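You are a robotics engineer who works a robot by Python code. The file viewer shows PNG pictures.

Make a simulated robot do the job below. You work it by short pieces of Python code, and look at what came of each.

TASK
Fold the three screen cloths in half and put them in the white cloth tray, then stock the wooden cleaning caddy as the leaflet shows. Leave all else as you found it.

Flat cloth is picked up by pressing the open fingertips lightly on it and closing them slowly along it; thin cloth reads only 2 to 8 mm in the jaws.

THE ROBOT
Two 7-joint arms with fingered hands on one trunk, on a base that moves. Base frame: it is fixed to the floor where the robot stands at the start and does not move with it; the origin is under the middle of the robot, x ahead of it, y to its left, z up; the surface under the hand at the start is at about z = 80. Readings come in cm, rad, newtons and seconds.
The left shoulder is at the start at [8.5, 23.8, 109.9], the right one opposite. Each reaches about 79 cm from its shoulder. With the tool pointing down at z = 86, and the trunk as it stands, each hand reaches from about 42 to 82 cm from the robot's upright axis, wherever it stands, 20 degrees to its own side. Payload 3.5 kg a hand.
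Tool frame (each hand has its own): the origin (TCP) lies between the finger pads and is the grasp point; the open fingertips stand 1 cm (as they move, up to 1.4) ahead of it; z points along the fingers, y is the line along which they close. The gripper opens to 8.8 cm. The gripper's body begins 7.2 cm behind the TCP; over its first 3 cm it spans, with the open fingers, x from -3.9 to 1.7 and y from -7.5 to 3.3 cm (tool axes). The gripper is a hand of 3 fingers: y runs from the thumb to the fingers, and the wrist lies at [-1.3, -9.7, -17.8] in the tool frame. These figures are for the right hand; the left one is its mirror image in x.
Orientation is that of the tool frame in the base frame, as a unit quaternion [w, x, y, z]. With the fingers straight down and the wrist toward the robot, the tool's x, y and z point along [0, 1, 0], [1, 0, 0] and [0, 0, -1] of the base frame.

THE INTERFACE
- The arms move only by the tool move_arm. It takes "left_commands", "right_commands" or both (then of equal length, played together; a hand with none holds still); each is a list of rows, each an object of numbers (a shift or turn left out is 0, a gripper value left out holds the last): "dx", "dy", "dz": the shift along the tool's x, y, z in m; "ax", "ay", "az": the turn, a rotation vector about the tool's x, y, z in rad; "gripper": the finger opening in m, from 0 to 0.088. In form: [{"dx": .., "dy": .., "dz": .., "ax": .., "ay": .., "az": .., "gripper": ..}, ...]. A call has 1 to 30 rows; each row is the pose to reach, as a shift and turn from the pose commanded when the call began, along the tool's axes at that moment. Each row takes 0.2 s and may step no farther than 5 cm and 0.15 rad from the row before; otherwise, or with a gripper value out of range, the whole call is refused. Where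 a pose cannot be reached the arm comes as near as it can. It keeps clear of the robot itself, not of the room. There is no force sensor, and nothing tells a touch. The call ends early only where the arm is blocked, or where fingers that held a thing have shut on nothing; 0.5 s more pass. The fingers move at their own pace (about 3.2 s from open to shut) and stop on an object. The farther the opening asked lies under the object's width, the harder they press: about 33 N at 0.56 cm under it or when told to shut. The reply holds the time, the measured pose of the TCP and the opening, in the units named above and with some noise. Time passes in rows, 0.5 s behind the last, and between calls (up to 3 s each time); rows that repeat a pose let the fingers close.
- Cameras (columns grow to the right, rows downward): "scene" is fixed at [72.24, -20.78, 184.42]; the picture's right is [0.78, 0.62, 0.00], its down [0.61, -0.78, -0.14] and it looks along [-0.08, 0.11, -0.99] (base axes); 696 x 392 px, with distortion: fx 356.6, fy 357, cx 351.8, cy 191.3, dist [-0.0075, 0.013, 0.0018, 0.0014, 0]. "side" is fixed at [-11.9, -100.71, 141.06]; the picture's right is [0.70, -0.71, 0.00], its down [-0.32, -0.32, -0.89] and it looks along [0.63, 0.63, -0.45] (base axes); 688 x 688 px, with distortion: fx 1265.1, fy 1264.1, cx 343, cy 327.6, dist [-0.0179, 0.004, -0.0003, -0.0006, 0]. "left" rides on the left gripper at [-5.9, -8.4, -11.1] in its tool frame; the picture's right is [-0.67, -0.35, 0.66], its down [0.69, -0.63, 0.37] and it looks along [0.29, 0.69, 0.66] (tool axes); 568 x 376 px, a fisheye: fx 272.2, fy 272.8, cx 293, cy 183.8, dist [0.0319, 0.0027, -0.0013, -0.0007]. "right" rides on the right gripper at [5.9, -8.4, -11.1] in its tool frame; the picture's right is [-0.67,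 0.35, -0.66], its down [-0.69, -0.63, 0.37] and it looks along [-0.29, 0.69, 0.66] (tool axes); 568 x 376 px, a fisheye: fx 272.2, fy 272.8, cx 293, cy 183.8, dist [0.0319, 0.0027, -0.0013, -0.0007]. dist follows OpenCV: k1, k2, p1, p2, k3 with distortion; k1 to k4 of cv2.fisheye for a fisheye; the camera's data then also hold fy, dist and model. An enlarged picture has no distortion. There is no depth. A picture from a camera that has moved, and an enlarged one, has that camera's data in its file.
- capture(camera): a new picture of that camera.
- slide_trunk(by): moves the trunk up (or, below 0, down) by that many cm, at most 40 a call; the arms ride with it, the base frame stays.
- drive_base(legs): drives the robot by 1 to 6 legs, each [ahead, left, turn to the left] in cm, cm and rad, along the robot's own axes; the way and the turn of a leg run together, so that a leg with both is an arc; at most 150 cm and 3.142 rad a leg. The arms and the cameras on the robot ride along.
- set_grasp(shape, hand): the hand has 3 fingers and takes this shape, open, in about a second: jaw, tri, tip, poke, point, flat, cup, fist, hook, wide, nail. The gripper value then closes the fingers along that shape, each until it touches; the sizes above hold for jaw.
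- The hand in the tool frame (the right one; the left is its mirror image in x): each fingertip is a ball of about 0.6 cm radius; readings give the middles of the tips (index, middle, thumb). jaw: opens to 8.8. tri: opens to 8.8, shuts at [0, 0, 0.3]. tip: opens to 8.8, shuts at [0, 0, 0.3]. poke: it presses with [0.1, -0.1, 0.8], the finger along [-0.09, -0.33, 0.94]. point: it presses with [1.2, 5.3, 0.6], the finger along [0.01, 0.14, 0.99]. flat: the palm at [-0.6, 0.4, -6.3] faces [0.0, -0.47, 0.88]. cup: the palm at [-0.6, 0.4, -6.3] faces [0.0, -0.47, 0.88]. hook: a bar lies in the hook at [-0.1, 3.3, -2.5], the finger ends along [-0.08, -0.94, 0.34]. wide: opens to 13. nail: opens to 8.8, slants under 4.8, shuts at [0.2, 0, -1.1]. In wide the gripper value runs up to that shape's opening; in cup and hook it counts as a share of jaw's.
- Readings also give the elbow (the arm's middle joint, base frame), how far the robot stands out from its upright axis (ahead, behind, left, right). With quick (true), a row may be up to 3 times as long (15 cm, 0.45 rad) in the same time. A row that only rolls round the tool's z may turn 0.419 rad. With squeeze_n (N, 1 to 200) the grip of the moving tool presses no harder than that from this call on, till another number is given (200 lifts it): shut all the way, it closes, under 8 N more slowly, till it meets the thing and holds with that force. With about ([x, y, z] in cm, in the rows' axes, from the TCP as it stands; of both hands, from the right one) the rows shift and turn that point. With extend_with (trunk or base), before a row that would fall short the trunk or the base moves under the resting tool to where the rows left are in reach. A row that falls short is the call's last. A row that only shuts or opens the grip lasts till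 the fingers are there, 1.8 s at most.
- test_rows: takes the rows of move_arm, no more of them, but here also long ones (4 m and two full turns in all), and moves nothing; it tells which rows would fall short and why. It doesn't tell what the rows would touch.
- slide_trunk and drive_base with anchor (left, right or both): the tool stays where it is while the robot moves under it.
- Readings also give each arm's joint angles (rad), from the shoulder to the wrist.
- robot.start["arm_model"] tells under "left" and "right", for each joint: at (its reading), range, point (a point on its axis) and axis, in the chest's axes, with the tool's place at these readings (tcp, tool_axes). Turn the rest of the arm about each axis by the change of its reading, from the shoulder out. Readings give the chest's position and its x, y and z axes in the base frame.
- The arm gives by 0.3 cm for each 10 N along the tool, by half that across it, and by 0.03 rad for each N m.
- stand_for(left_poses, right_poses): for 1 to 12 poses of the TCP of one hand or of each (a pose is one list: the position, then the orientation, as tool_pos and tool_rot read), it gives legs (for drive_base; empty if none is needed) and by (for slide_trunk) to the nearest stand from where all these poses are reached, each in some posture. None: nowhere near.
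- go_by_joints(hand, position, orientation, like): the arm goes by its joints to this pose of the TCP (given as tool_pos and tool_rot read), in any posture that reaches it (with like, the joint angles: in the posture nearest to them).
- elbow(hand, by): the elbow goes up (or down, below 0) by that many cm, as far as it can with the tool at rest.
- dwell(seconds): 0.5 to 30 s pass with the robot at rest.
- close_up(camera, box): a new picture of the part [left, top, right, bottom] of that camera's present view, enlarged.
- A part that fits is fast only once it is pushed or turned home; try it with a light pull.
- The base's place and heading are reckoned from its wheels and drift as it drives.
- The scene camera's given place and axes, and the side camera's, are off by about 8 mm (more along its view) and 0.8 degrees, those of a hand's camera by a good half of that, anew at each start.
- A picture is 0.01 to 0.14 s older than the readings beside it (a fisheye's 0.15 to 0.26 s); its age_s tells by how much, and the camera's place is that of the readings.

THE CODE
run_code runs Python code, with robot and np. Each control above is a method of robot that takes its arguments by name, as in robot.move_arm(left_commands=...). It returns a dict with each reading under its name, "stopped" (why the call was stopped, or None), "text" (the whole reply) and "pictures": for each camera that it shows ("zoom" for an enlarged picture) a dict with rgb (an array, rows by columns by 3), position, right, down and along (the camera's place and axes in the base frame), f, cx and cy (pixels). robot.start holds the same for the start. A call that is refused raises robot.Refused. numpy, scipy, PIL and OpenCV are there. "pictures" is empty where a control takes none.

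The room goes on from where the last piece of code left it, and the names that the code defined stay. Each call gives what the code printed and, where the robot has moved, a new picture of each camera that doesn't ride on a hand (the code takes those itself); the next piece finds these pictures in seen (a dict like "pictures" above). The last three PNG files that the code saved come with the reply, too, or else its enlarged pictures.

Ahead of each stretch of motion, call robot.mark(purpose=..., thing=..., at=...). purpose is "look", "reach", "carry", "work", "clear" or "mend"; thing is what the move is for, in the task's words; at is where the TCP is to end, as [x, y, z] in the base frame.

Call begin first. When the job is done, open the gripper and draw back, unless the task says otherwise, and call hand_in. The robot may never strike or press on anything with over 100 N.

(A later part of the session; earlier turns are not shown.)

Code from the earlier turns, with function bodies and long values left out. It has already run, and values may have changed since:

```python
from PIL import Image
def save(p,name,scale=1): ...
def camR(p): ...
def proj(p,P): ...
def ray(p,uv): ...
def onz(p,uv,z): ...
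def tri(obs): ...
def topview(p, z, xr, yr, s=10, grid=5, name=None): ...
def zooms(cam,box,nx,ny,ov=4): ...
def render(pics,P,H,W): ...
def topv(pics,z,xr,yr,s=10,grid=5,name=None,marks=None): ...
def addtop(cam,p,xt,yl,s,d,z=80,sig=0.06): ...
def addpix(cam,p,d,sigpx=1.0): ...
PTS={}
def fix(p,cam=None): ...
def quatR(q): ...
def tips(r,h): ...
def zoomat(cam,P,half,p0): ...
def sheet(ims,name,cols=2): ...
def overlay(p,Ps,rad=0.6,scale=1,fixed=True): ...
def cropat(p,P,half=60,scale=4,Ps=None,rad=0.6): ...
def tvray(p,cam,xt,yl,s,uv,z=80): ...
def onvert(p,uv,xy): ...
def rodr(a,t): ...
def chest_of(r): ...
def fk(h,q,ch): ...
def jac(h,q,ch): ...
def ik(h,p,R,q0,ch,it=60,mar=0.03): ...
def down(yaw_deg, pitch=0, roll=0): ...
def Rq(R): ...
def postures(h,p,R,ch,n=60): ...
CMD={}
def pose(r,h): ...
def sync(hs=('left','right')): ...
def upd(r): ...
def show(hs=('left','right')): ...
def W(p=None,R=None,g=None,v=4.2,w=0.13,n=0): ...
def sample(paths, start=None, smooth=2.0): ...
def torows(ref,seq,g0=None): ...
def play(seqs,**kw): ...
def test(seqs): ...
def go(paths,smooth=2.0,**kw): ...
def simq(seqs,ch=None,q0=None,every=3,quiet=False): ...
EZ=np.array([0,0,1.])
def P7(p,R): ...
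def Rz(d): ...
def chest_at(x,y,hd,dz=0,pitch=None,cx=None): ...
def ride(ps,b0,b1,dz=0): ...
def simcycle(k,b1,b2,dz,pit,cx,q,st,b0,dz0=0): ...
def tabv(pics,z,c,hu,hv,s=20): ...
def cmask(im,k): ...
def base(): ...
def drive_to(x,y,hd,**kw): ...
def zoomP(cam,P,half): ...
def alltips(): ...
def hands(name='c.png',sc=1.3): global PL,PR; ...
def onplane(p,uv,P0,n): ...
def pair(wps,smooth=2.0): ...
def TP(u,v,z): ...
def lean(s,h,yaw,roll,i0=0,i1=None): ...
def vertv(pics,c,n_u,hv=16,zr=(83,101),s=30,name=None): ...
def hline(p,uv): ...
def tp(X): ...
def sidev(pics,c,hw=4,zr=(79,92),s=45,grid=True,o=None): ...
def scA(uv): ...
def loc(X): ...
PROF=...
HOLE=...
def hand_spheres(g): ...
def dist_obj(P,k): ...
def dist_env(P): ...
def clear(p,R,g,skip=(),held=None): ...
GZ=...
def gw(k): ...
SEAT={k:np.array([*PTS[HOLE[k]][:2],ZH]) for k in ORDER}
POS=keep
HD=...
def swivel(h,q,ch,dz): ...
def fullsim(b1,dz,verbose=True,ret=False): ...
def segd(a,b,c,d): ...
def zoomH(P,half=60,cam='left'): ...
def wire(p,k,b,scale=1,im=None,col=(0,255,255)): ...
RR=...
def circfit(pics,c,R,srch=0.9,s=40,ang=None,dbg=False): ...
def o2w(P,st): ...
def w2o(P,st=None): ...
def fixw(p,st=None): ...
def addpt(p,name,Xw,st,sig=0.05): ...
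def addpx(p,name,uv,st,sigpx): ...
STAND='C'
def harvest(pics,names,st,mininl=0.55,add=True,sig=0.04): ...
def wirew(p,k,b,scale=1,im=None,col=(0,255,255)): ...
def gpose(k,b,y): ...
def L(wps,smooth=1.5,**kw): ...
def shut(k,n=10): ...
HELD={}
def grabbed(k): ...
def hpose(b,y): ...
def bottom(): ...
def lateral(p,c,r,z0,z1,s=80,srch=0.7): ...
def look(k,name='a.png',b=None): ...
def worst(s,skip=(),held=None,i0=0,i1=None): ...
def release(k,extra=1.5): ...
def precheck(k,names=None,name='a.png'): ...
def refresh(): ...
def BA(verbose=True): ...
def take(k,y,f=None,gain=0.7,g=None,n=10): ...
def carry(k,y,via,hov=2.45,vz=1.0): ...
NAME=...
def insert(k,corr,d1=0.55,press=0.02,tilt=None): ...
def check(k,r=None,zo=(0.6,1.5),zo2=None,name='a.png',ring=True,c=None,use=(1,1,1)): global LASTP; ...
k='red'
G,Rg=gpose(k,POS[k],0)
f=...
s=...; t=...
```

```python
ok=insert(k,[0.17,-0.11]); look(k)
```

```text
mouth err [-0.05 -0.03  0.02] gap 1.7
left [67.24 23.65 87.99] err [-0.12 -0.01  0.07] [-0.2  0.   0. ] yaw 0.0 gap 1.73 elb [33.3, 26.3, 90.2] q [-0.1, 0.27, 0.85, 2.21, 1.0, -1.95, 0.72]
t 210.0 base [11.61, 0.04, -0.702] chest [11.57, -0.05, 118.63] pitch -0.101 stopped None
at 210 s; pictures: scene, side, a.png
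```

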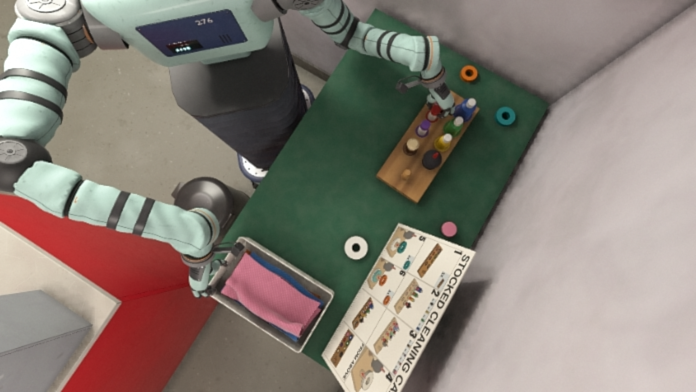

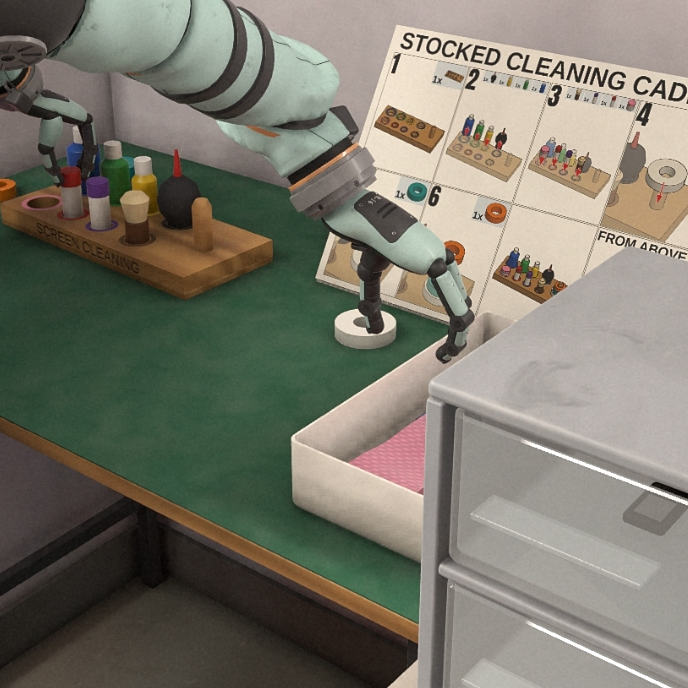

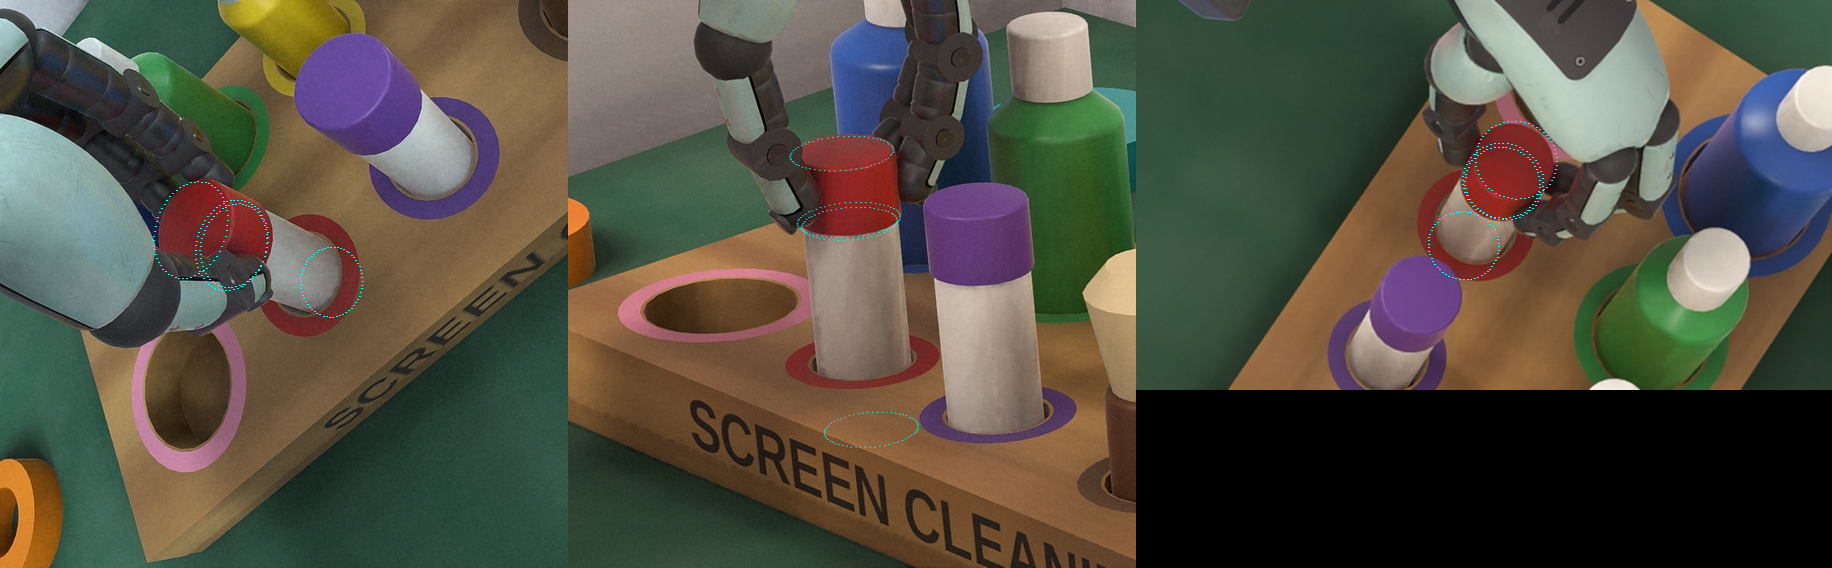

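```python
print(POS);print(SEAT);print(PTS.keys());print(PROF);print(GZ);print(HOLE);print(NAME);print(RR);print(HD)
show(['left','right'])
```

```text
{'blue': array([73.53324747, 30.5508828 , 81.02      ]), 'green': array([73.9102576 , 24.57436914, 81.02      ]), 'purple': array([67.37929205, 18.65189523, 81.02      ]), 'red': array([82.83934204, 21.40974729, 80.27      ]), 'jar': array([9.00830454e+01, 7.84385441e-02, 8.02700000e+01]), 'teal': array([84.13041098, 38.48435055, 80.27      ]), 'white': array([ 72.88719838, -19.85672258,  80.27      ]), 'yellow': array([74.25111649, 19.09501198, 81.02      ]), 'brush': array([67.78624465, 12.16982164, 81.02      ]), 'blower': array([74.77732807, 12.65633092, 80.96      ]), 'orange': array([67.65942443, 42.97209618, 80.27      ]), 'peg': array([71.54477914,  4.62330692, 82.96      ])}
{'blower': array([74.66176677, 12.60839118, 81.02      ]), 'yellow': array([74.25111649, 19.09501198, 81.02      ]), 'green': array([73.9102576 , 24.57436914, 81.02      ]), 'blue': array([73.53324747, 30.5508828 , 81.02      ]), 'brush': array([67.78624465, 12.16982164, 81.02      ]), 'purple': array([67.37929205, 18.65189523, 81.02      ]), 'red': array([67.03457812, 24.13900803, 81.02      ]), 'jar': array([66.66062995, 30.11977242, 81.02      ]), 'white': array([71.54477914,  4.62330692, 82.96      ]), 'teal': array([71.54477914,  4.62330692, 84.3       ]), 'orange': array([71.54477914,  4.62330692, 85.66      ])}
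dict_keys(['bFL', 'bFR', 'bNL', 'bNR', 'blue', 'cFL', 'cFR', 'cNL', 'cNR', 'green', 'hblack', 'hblue', 'hbrown', 'hgreen', 'hpink', 'hpurple', 'hred', 'hyellow', 'jar', 'oFL', 'oFR', 'oNL', 'oNR', 'pFL', 'pFR', 'pNR', 'peg', 'purple', 'red', 'teal', 'white', 'yellow', 'brush', 'blower', 'orange'])
{'blue': [(0, 2.08), (7.3, 2.08), (8.1, 1.05), (9.85, 1.05)], 'green': [(0, 1.79), (6.6, 1.79), (7.4, 1.05), (9.17, 1.05)], 'yellow': [(0, 1.48), (5.8, 1.48), (6.7, 1.05), (8.36, 1.05)], 'blower': [(0, 1.58), (2.2, 1.58), (3.5, 2.5), (5.0, 2.68), (6.8, 2.15), (7.9, 0.5), (11, 0.2)], 'purple': [(0, 1.2), (5.7, 1.2), (5.8, 1.29), (7.6, 1.29)], 'red': [(0, 1.2), (5.7, 1.2), (5.8, 1.29), (7.6, 1.29)], 'brush': [(0, 1.38), (4.4, 1.38), (4.45, 1.2), (6.95, 1.68), (7.66, 1.0)], 'jar': [(0, 1.88), (2.95, 1.88), (3.0, 1.97), (3.9, 1.97)], 'white': [(0, 3.18), (1.34, 3.18)], 'teal': [(0, 2.77), (1.42, 2.77)], 'orange': [(0, 2.33), (1.5, 2.33)], 'peg': [(0, 1.1), (5.1, 1.1), (5.93, 0.68)]}
{'blue': 8.9, 'green': 8.25, 'yellow': 7.5, 'blower': 5.0, 'purple': 6.7, 'red': 6.7, 'brush': 3.75, 'jar': 3.3, 'white': 0.8, 'teal': 0.85, 'orange': 0.9}
{'blue': 'hblue', 'green': 'hgreen', 'yellow': 'hyellow', 'blower': 'hblack', 'purple': 'hpurple', 'red': 'hred', 'brush': 'hbrown', 'jar': 'hpink', 'white': 'peg', 'teal': 'peg', 'orange': 'peg'}
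{'green': 'green bottle', 'blue': 'blue bottle', 'brush': 'brush', 'purple': 'purple-capped tube', 'red': 'red-capped tube', 'jar': 'pink-lidded jar', 'white': 'white roll', 'teal': 'teal roll', 'orange': 'orange roll'}
{'hblue': 2.85, 'hgreen': 2.56, 'hyellow': 2.28, 'hblack': 2.35, 'hpink': 2.67, 'hred': 1.96, 'hpurple': 1.97, 'hbrown': 2.16, 'jar': 1.93, 'red': 1.24, 'purple': 1.24, 'green': 1.0, 'blue': 1.0, 'teal': 2.77, 'white': 3.18, 'orange': 2.33, 'yellow': 1.0, 'brush': 1.0}
{'blower': (0, 0), 'yellow': (0, 0), 'green': (-20, 5), 'blue': (-35, 10), 'brush': (20, 52), 'purple': (0, 0), 'red': (0, 0), 'jar': (-15, 50), 'white': (-35, -10), 'teal': (30, 0), 'orange': (35, 0)}
left [67.24 23.65 87.99] err [-0.12 -0.01  0.07] [-0.2  0.   0. ] yaw 0.0 gap 1.73 elb [33.3, 26.3, 90.2] q [-0.1, 0.27, 0.85, 2.21, 1.0, -1.95, 0.72]
right [ 51.08 -45.61  97.37] err [-0.04  0.07  0.06] [-0.1 -0.1 -0. ] yaw -78.2 gap 5.25 elb [20.9, -43.3, 128.0] q [1.9, 0.61, -1.92, 1.47, -2.28, 1.39, -1.45]
t 210.0 base [11.61, 0.04, -0.702] chest [11.57, -0.05, 118.63] pitch -0.101 stopped None
at 210 s; pictures: none, as the robot has not moved
```

```python
P_red=POS['red'].copy(); POS['red']=SEAT['red'].copy()
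k='jar'
for y in (-10,-15,-20,-25,-30,-35,-45):
    G,Rg=gpose(k,POS[k],y); print('pick',y,G.round(1),clear(o2w(G,STAND),Rg,gw(k)+1.4,(k,)))
for y in (-60,-50,-45,-35,35,40,45,50,55,60,70):
    G,Rg=gpose(k,SEAT[k],y); print('put',y,G.round(1),clear(o2w(G,STAND),Rg,gw(k),(k,)),clear(o2w(G,STAND),Rg,gw(k)+0.9,(k,)))
zs=zoomP('scene',np.array([78,14,82.]),85); zd=zoomP('side',np.array([78,14,84.]),170)
Image.fromarray(zs['rgb']).save('a.png'); Image.fromarray(zd['rgb']).save('b.png')
```

```text
pick -10 [90.1 -0.4 83.8] [(3.8, 'ring', 'leaflet'), (4.1, 'cam', 'leaflet')]
pick -15 [90.1 -0.4 83.8] [(4.1, 'ring', 'leaflet'), (4.6, 'cam', 'leaflet')]
pick -20 [90.1 -0.3 83.8] [(4.5, 'ring', 'leaflet'), (5.2, 'cam', 'leaflet')]
pick -25 [90.  -0.3 83.8] [(4.8, 'ring', 'leaflet'), (5.5, 'palm', 'leaflet')]
pick -30 [90.  -0.3 83.8] [(5.1, 'ring', 'leaflet'), (5.5, 'palm', 'leaflet')]
pick -35 [90.  -0.3 83.8] [(5.4, 'ring', 'leaflet'), (5.5, 'palm', 'leaflet')]
pick -45 [90.  -0.3 83.8] [(5.6, 'palm', 'leaflet'), (5.9, 'ring', 'leaflet')]
put -60 [66.8 30.  84.6] [(0.2, 'pip', 'red'), (0.6, 'f', 'red')] [(0.0, 'pip', 'red'), (0.4, 'f', 'red')]
put -50 [66.8 29.9 84.6] [(0.7, 'pip', 'red'), (1.0, 'f', 'red')] [(0.7, 'pip', 'red'), (0.9, 'f', 'red')]
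put -45 [66.8 29.9 84.6] [(1.1, 'pip', 'red'), (1.2, 'pip', 'blue')] [(1.0, 'pip', 'red'), (1.1, 'pip', 'blue')]
put -35 [66.8 29.9 84.6] [(0.6, 'pip', 'blue'), (0.9, 'f', 'blue')] [(0.5, 'pip', 'blue'), (0.8, 'f', 'blue')]
put 35 [67.  29.8 84.6] [(0.5, 'pip', 'blue'), (0.8, 'f', 'blue')] [(0.3, 'pip', 'blue'), (0.6, 'f', 'blue')]
put 40 [67.  29.8 84.6] [(0.7, 'pip', 'blue'), (1.0, 'f', 'blue')] [(0.6, 'pip', 'blue'), (0.9, 'f', 'blue')]
put 45 [67.  29.8 84.6] [(1.0, 'pip', 'blue'), (1.3, 'f', 'blue')] [(0.9, 'pip', 'blue'), (1.2, 'f', 'blue')]
put 50 [67.  29.8 84.6] [(1.3, 'pip', 'blue'), (1.5, 'f', 'blue')] [(1.3, 'pip', 'blue'), (1.5, 'f', 'blue')]
put 55 [67.  29.8 84.6] [(1.4, 'mp', 'red'), (1.7, 'pip', 'blue')] [(1.3, 'mp', 'red'), (1.6, 'pip', 'blue')]
put 60 [67.  29.9 84.6] [(1.1, 'mp', 'red'), (1.4, 't', 'red')] [(1.0, 'mp', 'red'), (1.3, 't', 'red')]
put 70 [67.1 29.9 84.6] [(0.5, 'mp', 'red'), (0.9, 't', 'red')] [(0.4, 'mp', 'red'), (0.8, 't', 'red')]
at 210 s; pictures: a.png, b.png
```

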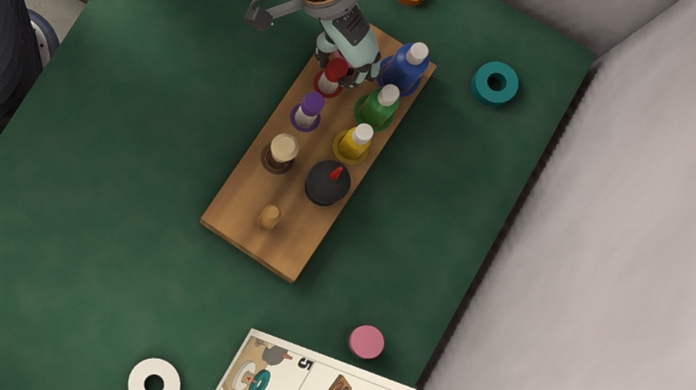

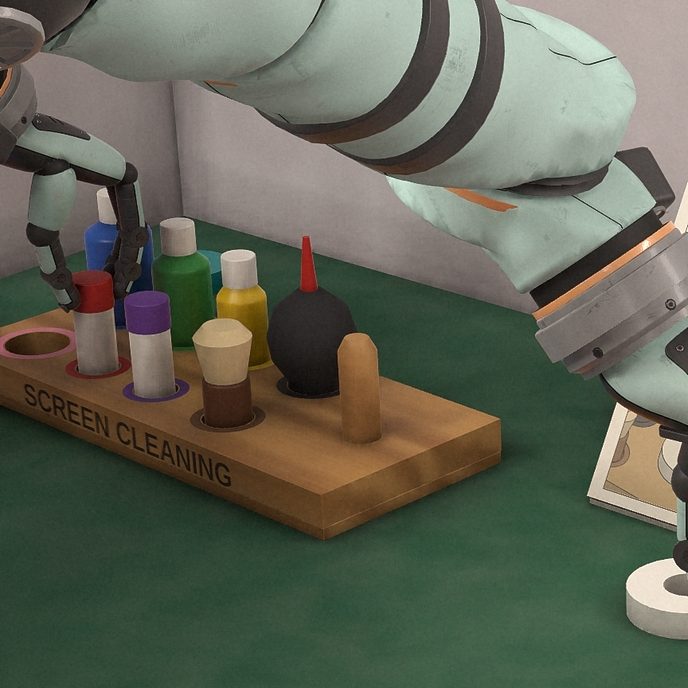

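```python
k='jar'; y=-20
G,Rg=gpose(k,POS[k],y); p0,R0=CMD['left']; g0=gw('red')+0.8
wp=[W(p0+2.2*EZ,R0,g=g0,v=2.5),W(p0+6.3*EZ+np.array([1.0,-1,0]),R0,g=g0+0.6,v=3.5),W(np.r_[(p0*0.25+G*0.75)[:2],94.8],down(-16),g=gw(k)+1.4),W(G+8*EZ,Rg,v=3.5),W(G+4.6*EZ,Rg,v=2.2)]
s=sample({'left':wp},start={'left':(p0,R0,g0)},smooth=1.8); print(len(s['left']),worst(s,('red',)),worst(s,(),i0=3)); simq(s); print(test(s))
```

```text
14 [((1.7, 'f', 'green'), 0), ((2.1, 'ttip', 'blower'), 6), ((2.2, 'dip', 'green'), 1)] [((2.1, 'ttip', 'blower'), 6), ((2.8, 'ttip', 'blower'), 5), ((3.6, 'tip', 'jar'), 13)]
left 0 [67. 24. 89.] elb [34. 26. 90.] q [-0.08  0.29  0.85  2.21  1.01 -1.98  0.74] mar 0.31 
left 3 [71. 20. 94.] elb [41. 25. 92.] q [ 0.1   0.44  0.8   2.18  1.17 -2.27  0.96] mar 0.34 
left 6 [79. 11. 95.] elb [48. 21. 95.] q [ 0.36  0.54  0.58  1.85  1.01 -2.08  0.84] mar 0.67 
left 9 [87.  3. 94.] elb [54. 17. 99.] q [ 0.61  0.61  0.39  1.4   0.85 -1.76  0.63] mar 1.01 
left 12 [90. -0. 89.] elb [ 55.  14. 101.] q [ 0.72  0.61  0.28  1.09  0.75 -1.46  0.48] mar 1.01 
left 13 [90. -0. 88.] elb [ 55.  14. 101.] q [ 0.71  0.6   0.28  1.08  0.74 -1.44  0.47] mar 1.01 
every row is in reach
left fingertips at the last pose, as now bent (base frame): [[91.1, -1.3, 88.0], [91.6, 0.1, 88.1], [88.3, 0.2, 88.1]]
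at 210 s; pictures: scene, side
```

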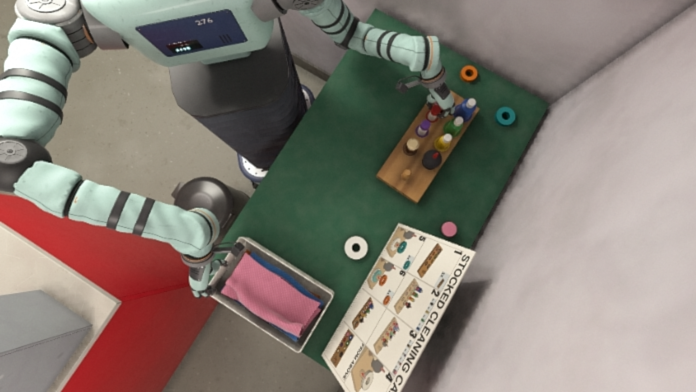

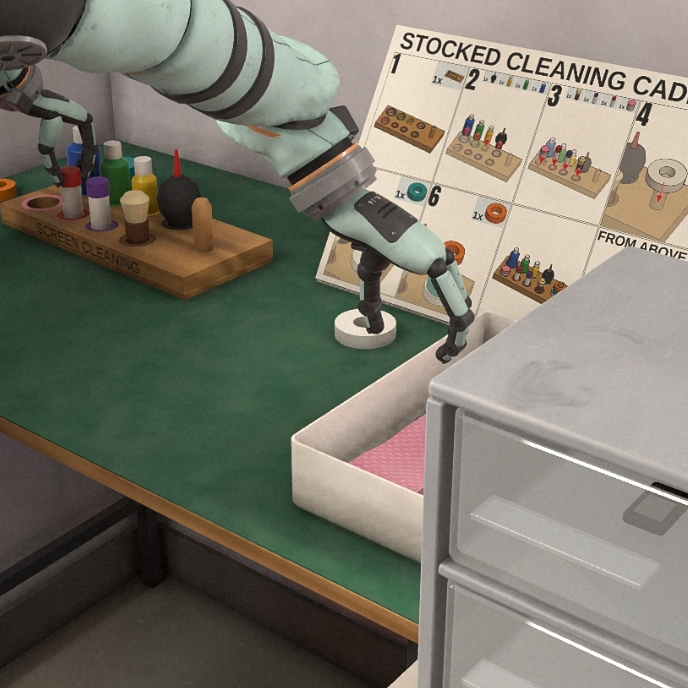

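```python
robot.mark(purpose='clear',thing='red-capped tube',at=[float(x) for x in p0+6*EZ])
release('red',0.8)
robot.mark(purpose='reach',thing='pink-lidded jar',at=[float(x) for x in G])
L(wp,smooth=1.8); show(['left']); zh,f=precheck('jar')
zd=zoomP('side',np.array([70,20,85.]),90); Image.fromarray(zd['rgb']).save('b.png')
```

```text
released, gap 3.23 None
left [90.04 -0.37 88.39] err [-0.01 -0.02 -0.06] [-0.2  0.   0.2] yaw -19.8 gap 5.47 elb [54.9, 14.6, 100.4] q [0.7, 0.61, 0.28, 1.13, 0.75, -1.46, 0.49]
t 214.5 base [11.61, 0.04, -0.702] chest [11.76, -0.13, 118.59] pitch -0.1029 stopped None
jar top seen at [ 0.   -0.17] R 1.98 inl 0.83
at 214 s; pictures: scene, side, a.png, b.png
```

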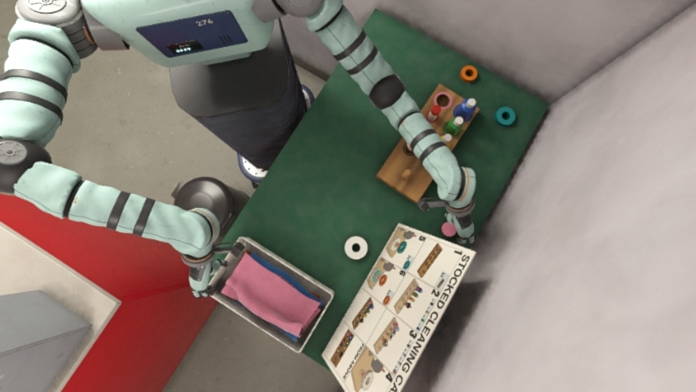

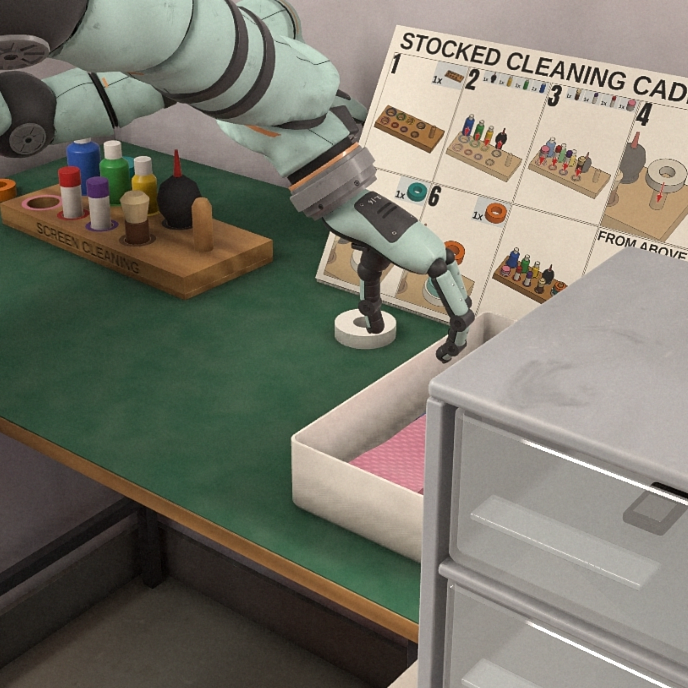

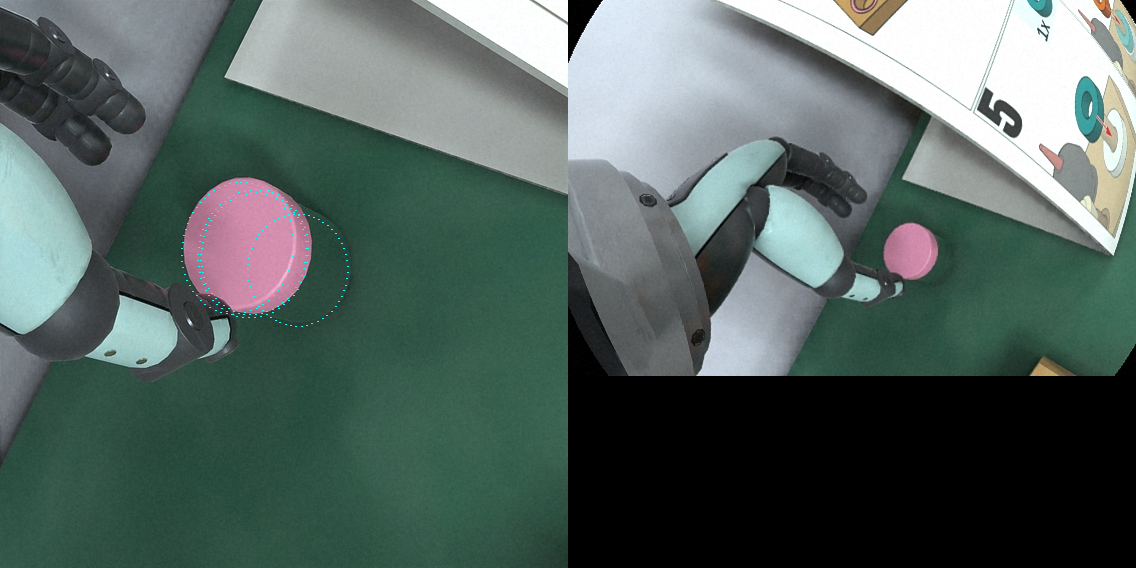

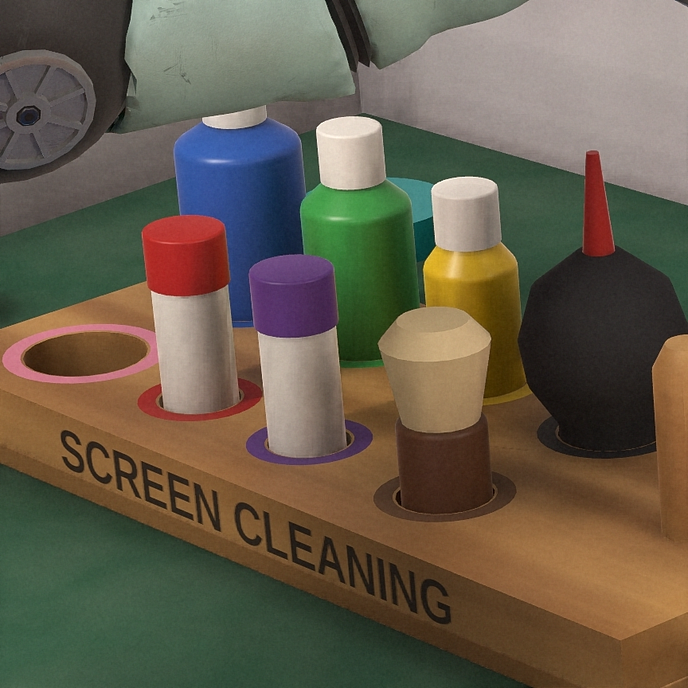

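```python
ok=take('jar',-20,f,0.7,None,10); print(ok); show(['left'])
zh,p0_=zoomH(w2o(POS['jar'])+2*EZ,70); sheet([wirew(zh,'jar',POS['jar']),Image.fromarray(zh['rgb'])],'a.png')
```

```text
gap 3.26 want 3.94 [[-0.45, 2.12, 0.24], [0.94, 2.12, 0.3], [0.01, -2.61, 0.25]] None
off [0.13 0.05 3.57]
True
left [90.06 -0.47 83.84] err [-0.01 -0.02 -0.01] [-0.2  0.   0.2] yaw -19.8 gap 3.26 elb [54.4, 14.5, 99.7] q [0.67, 0.59, 0.25, 1.02, 0.7, -1.29, 0.43]
t 217.4 base [11.61, 0.04, -0.702] chest [11.76, -0.13, 118.59] pitch -0.1029 stopped None
at 217 s; pictures: scene, side, a.png
```

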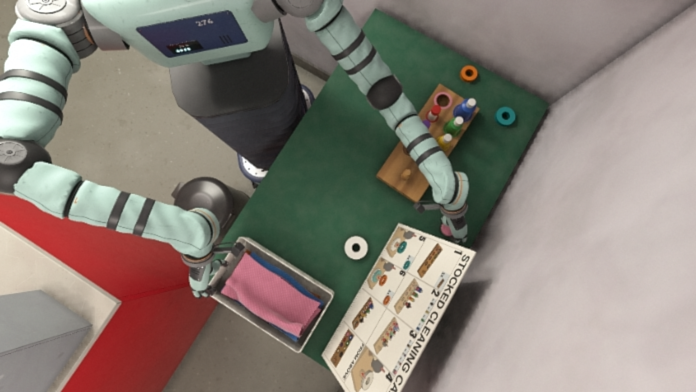

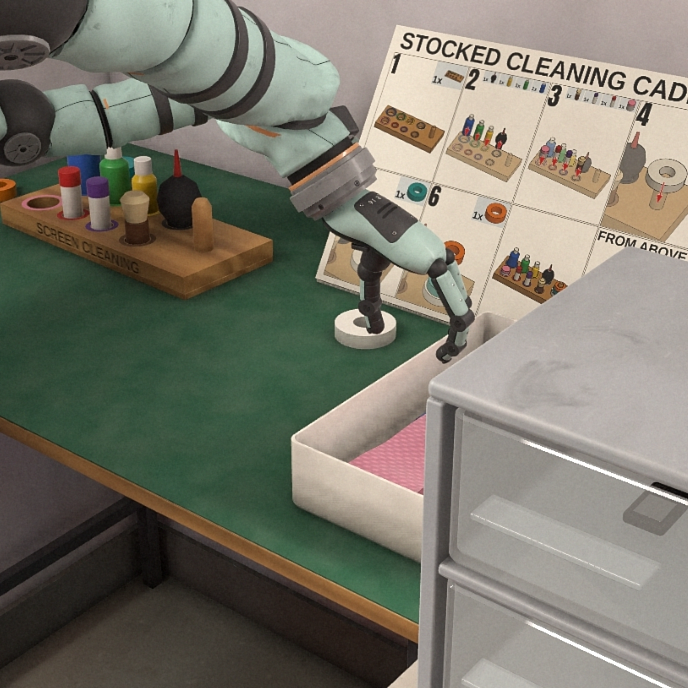

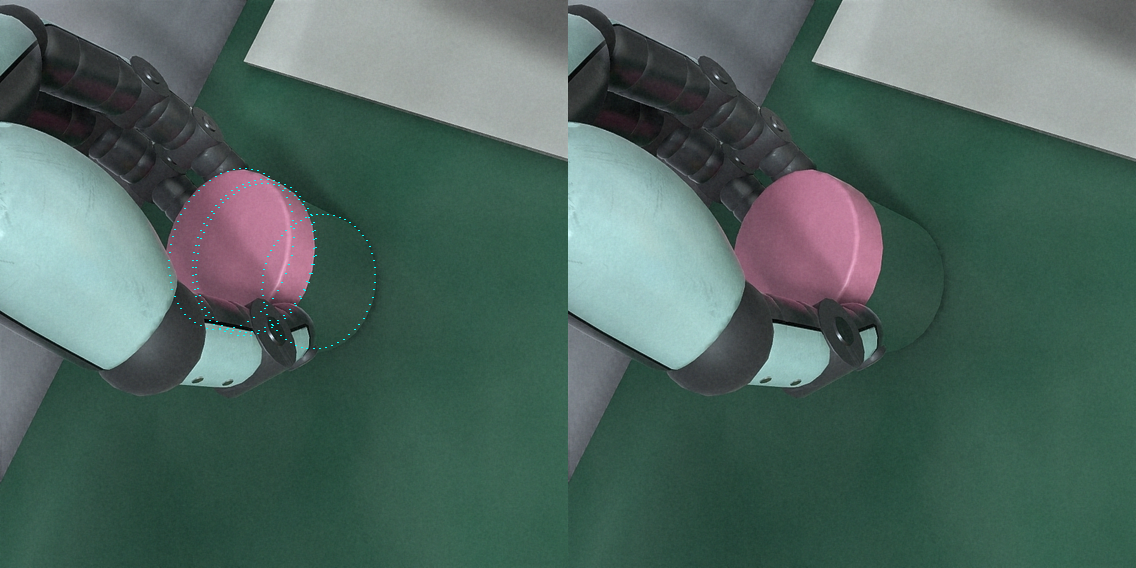

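```python
k='jar'; b0=POS[k]
via=[((b0[0],b0[1],b0[2]+2.0),-20,2.0),((b0[0]-3.0,b0[1]+4.5,90.0),-12,4.0),((80.0,14.5,92.9),8,4.2),((69.0,27.8,92.6),44,4.2),((66.7,30.1,89.6),50,3.0)]
s,c=carry(k,50,via); simq(s); print(test(s)[:300])
```

```text
19 [((1.7, 'dip', 'blue'), 17), ((1.7, 'dip', 'blue'), 18), ((1.9, 'dip', 'blue'), 16)]
left 0 [90. -0. 84.] elb [ 55.  14. 100.] q [ 0.69  0.59  0.25  1.01  0.7  -1.3   0.43] mar 0.97 
left 3 [88.  3. 92.] elb [54. 17. 99.] q [ 0.61  0.6   0.37  1.37  0.78 -1.7   0.69] mar 1.00 
left 6 [82. 12. 96.] elb [50. 19. 96.] q [ 0.45  0.54  0.57  1.78  0.84 -2.15  1.04] mar 0.71 
left 9 [75. 20. 96.] elb [46. 19. 93.] q [ 0.36  0.4   0.77  2.04  0.8  -2.46  1.28] mar 0.40 
left 12 [69. 28. 95.] elb [43. 19. 91.] q [ 0.29  0.3   0.95  2.2   0.71 -2.59  1.41] mar 0.27 
left 15 [67. 30. 90.] elb [37. 22. 90.] q [ 0.08  0.25  0.89  2.17  0.62 -2.34  1.48] mar 0.34 
left 18 [67. 30. 87.] elb [35. 24. 90.] q [ 0.    0.25  0.83  2.13  0.58 -2.22  1.49] mar 0.38 
every row is in reach
left fingertips at the last pose, as now bent (base frame): [[68.7, 31.1, 86.7], [67.6, 32.0, 86.7], [65.3, 27.8, 86.7]]
at 217 s; pictures: scene, side
```

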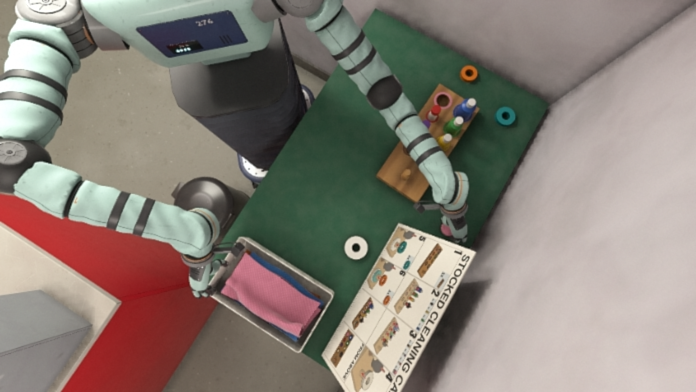

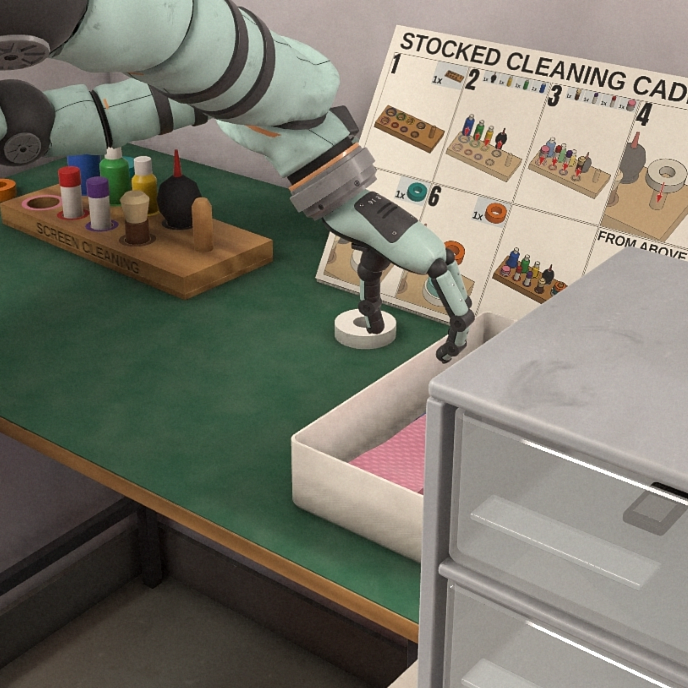

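```python
play(s); show(['left']); est=check('jar',r=1.97,zo=(3.1,3.8),zo2=(0.4,1.5))
b=bottom(); print(b); look('jar','b.png',b)
```

```text
left [67.01 29.83 87.04] err [-0.01 -0.01  0.  ] [-0.2  0.2  0.1] yaw 50.1 gap 3.1 elb [35.6, 22.4, 89.3] q [0.04, 0.22, 0.87, 2.14, 0.54, -2.21, 1.43]
t 221.6 base [11.61, 0.04, -0.702] chest [11.65, -0.05, 118.61] pitch -0.1016 stopped None
left ring [-0.2  -0.01] inl 0.45 dir [ 1.   -0.06] offset 0.27 r 2.00 score 6.8 | upper -0.04 r 1.97 score 2.3
side ring [-0.02  0.02] inl 0.56 dir [ 0.86 -0.51] offset 0.07 r 2.00 score 13.1 | upper 0.27 r 2.02 score 5.5
scene ring [-0.02  0.03] inl 0.45 dir [0.99 0.1 ] offset -0.03 r 1.96 score 2.2 | upper 0.59 r 1.94 score 3.6
thing minus hole [ 0.1  -0.05] res [0.22] expected [-0.02 -0.02] bottom z 83.47
[66.63646926 30.09812035 83.47017967]
at 222 s; pictures: scene, side, a.png, b.png
```

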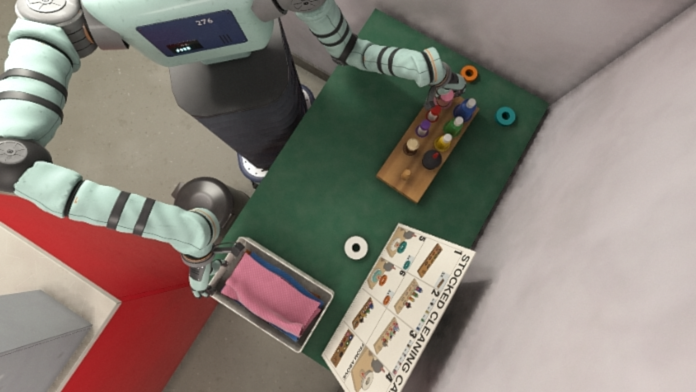

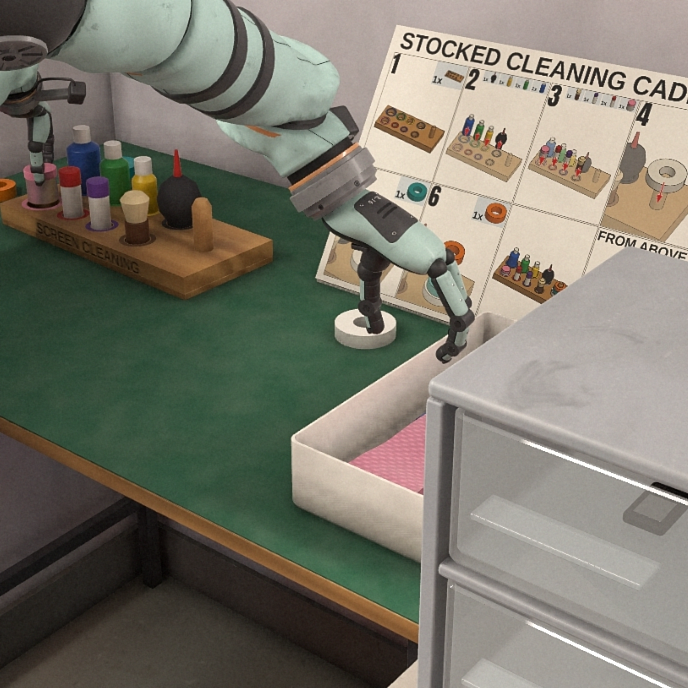

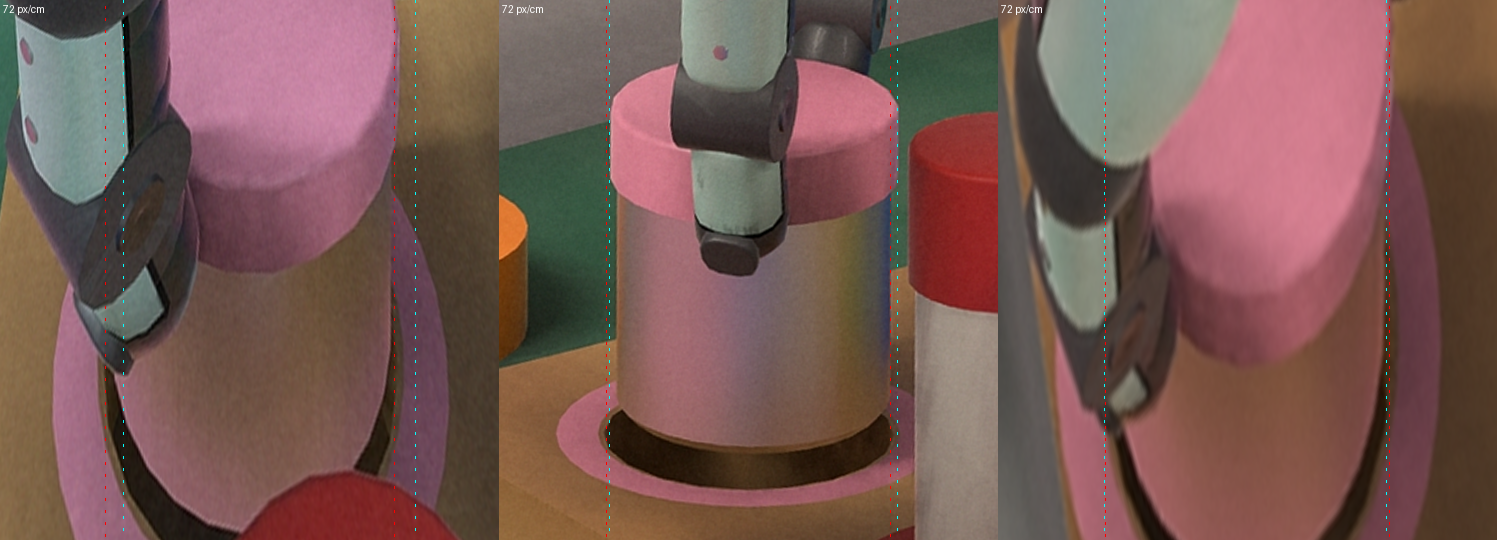

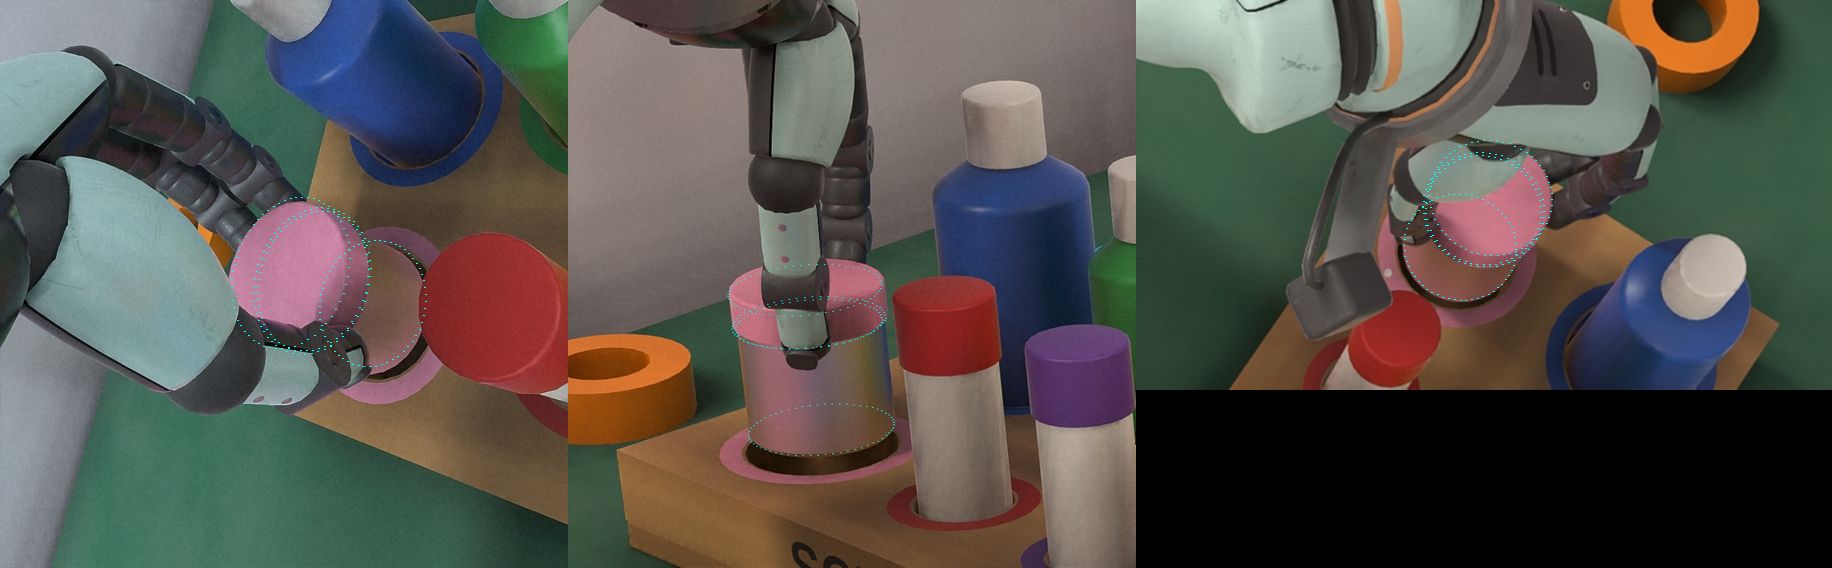

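```python
H=PTS['hpink']; b=bottom(); ims=[]
for cam in ('left','scene','side'):
    q=fixw(LASTP[cam]); o=q['position']; a0=np.degrees(np.arctan2(-(o[1]-H[1]),-(o[0]-H[0])))  # image i=-x, j=-y
    ang=np.arange(a0-85,a0+85,2)
    fh=circfit([q],H,2.67,0.35,s=60,ang=np.arange(a0-120,a0+120,2)); fj=circfit([q],b,1.9,0.25,s=60,ang=ang)
    print(cam,'ring',(fh['C']-H)[:2].round(2),round(fh['R'],2),round(fh['inl'],2),'| jar bottom',(fj['C']-H)[:2].round(2),round(fj['R'],2),round(fj['inl'],2),'diff',(fj['C']-fh['C'])[:2].round(2))
    ims+= [fh['im'],fj['im']]
sheet(ims,'a.png',4)
```

```text
left ring [-0.2  -0.01] 2.66 0.61 | jar bottom [-0.2  -0.05] 1.9 0.65 diff [ 0.   -0.04]
scene ring [-0.03  0.02] 2.67 0.67 | jar bottom [-0.03 -0.06] 1.9 0.87 diff [-0.01 -0.08]
side ring [-0.02  0.02] 2.67 0.77 | jar bottom [0.06 0.04] 1.9 0.8 diff [0.09 0.02]
at 222 s; pictures: a.png
```

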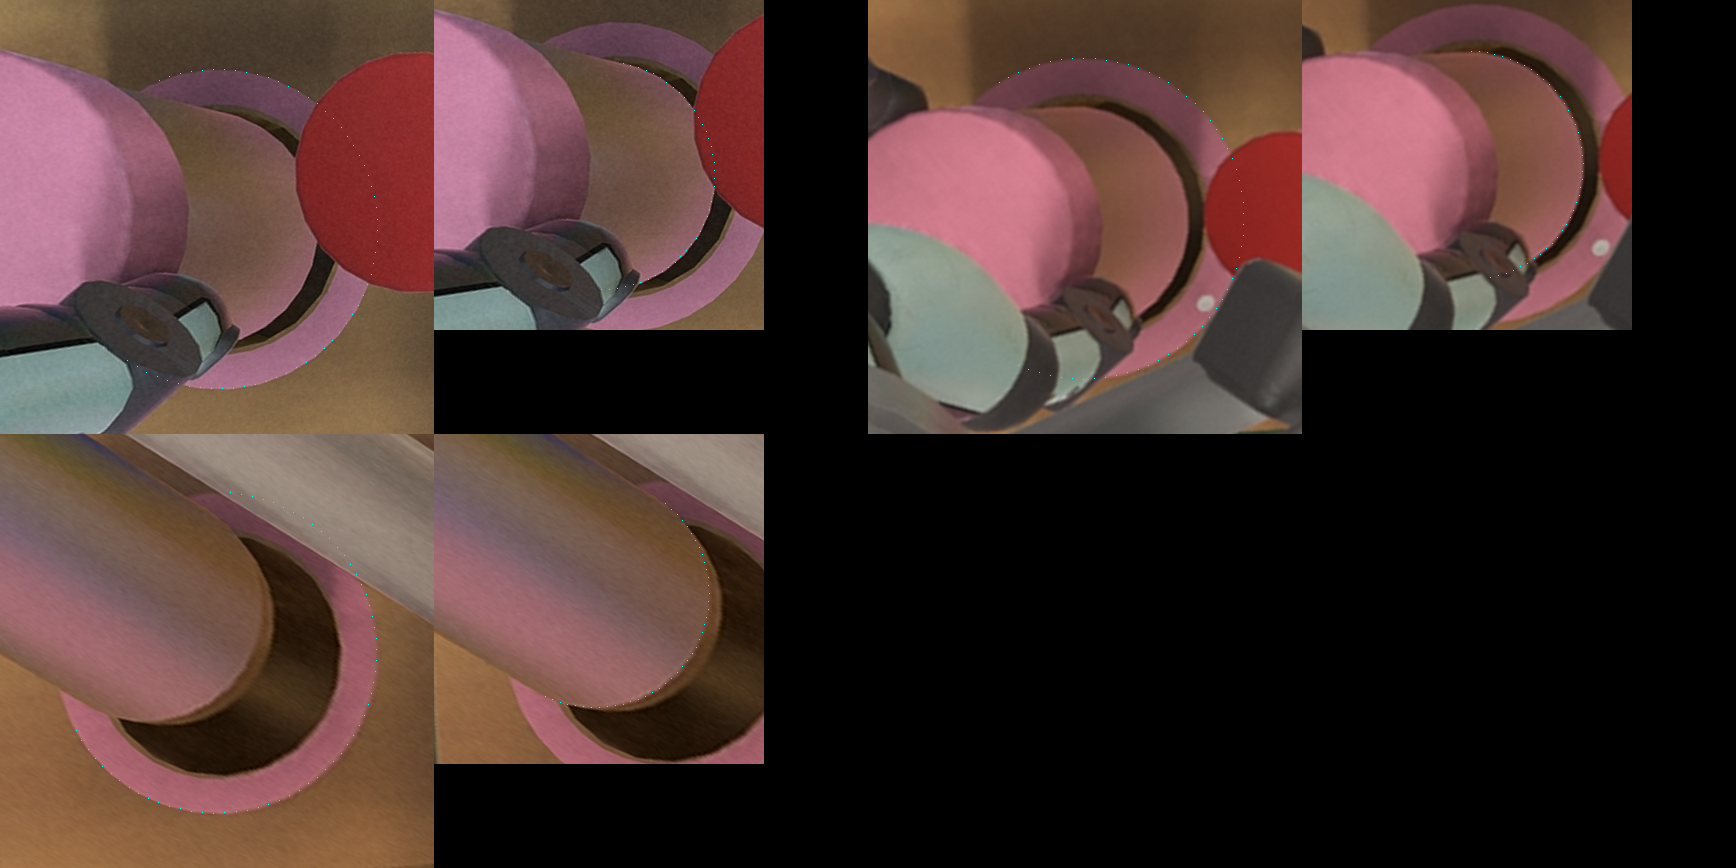

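```python
ok=insert('jar',np.array([-0.01,0.09])); print(ok,bottom()); look('jar')
```

```text
mouth err [-0.05 -0.   -0.02] gap 3.1
left [66.95 29.86 84.6 ] err [-0.06 -0.07  0.03] [-0.2  0.1  0.1] yaw 50.1 gap 3.14 elb [34.1, 23.1, 89.3] q [-0.02, 0.21, 0.83, 2.09, 0.49, -2.09, 1.43]
t 224.0 base [11.61, 0.04, -0.702] chest [11.65, -0.04, 118.61] pitch -0.1016 stopped None
True [66.58297123 30.12527562 81.02997017]
at 224 s; pictures: scene, side, a.png
```

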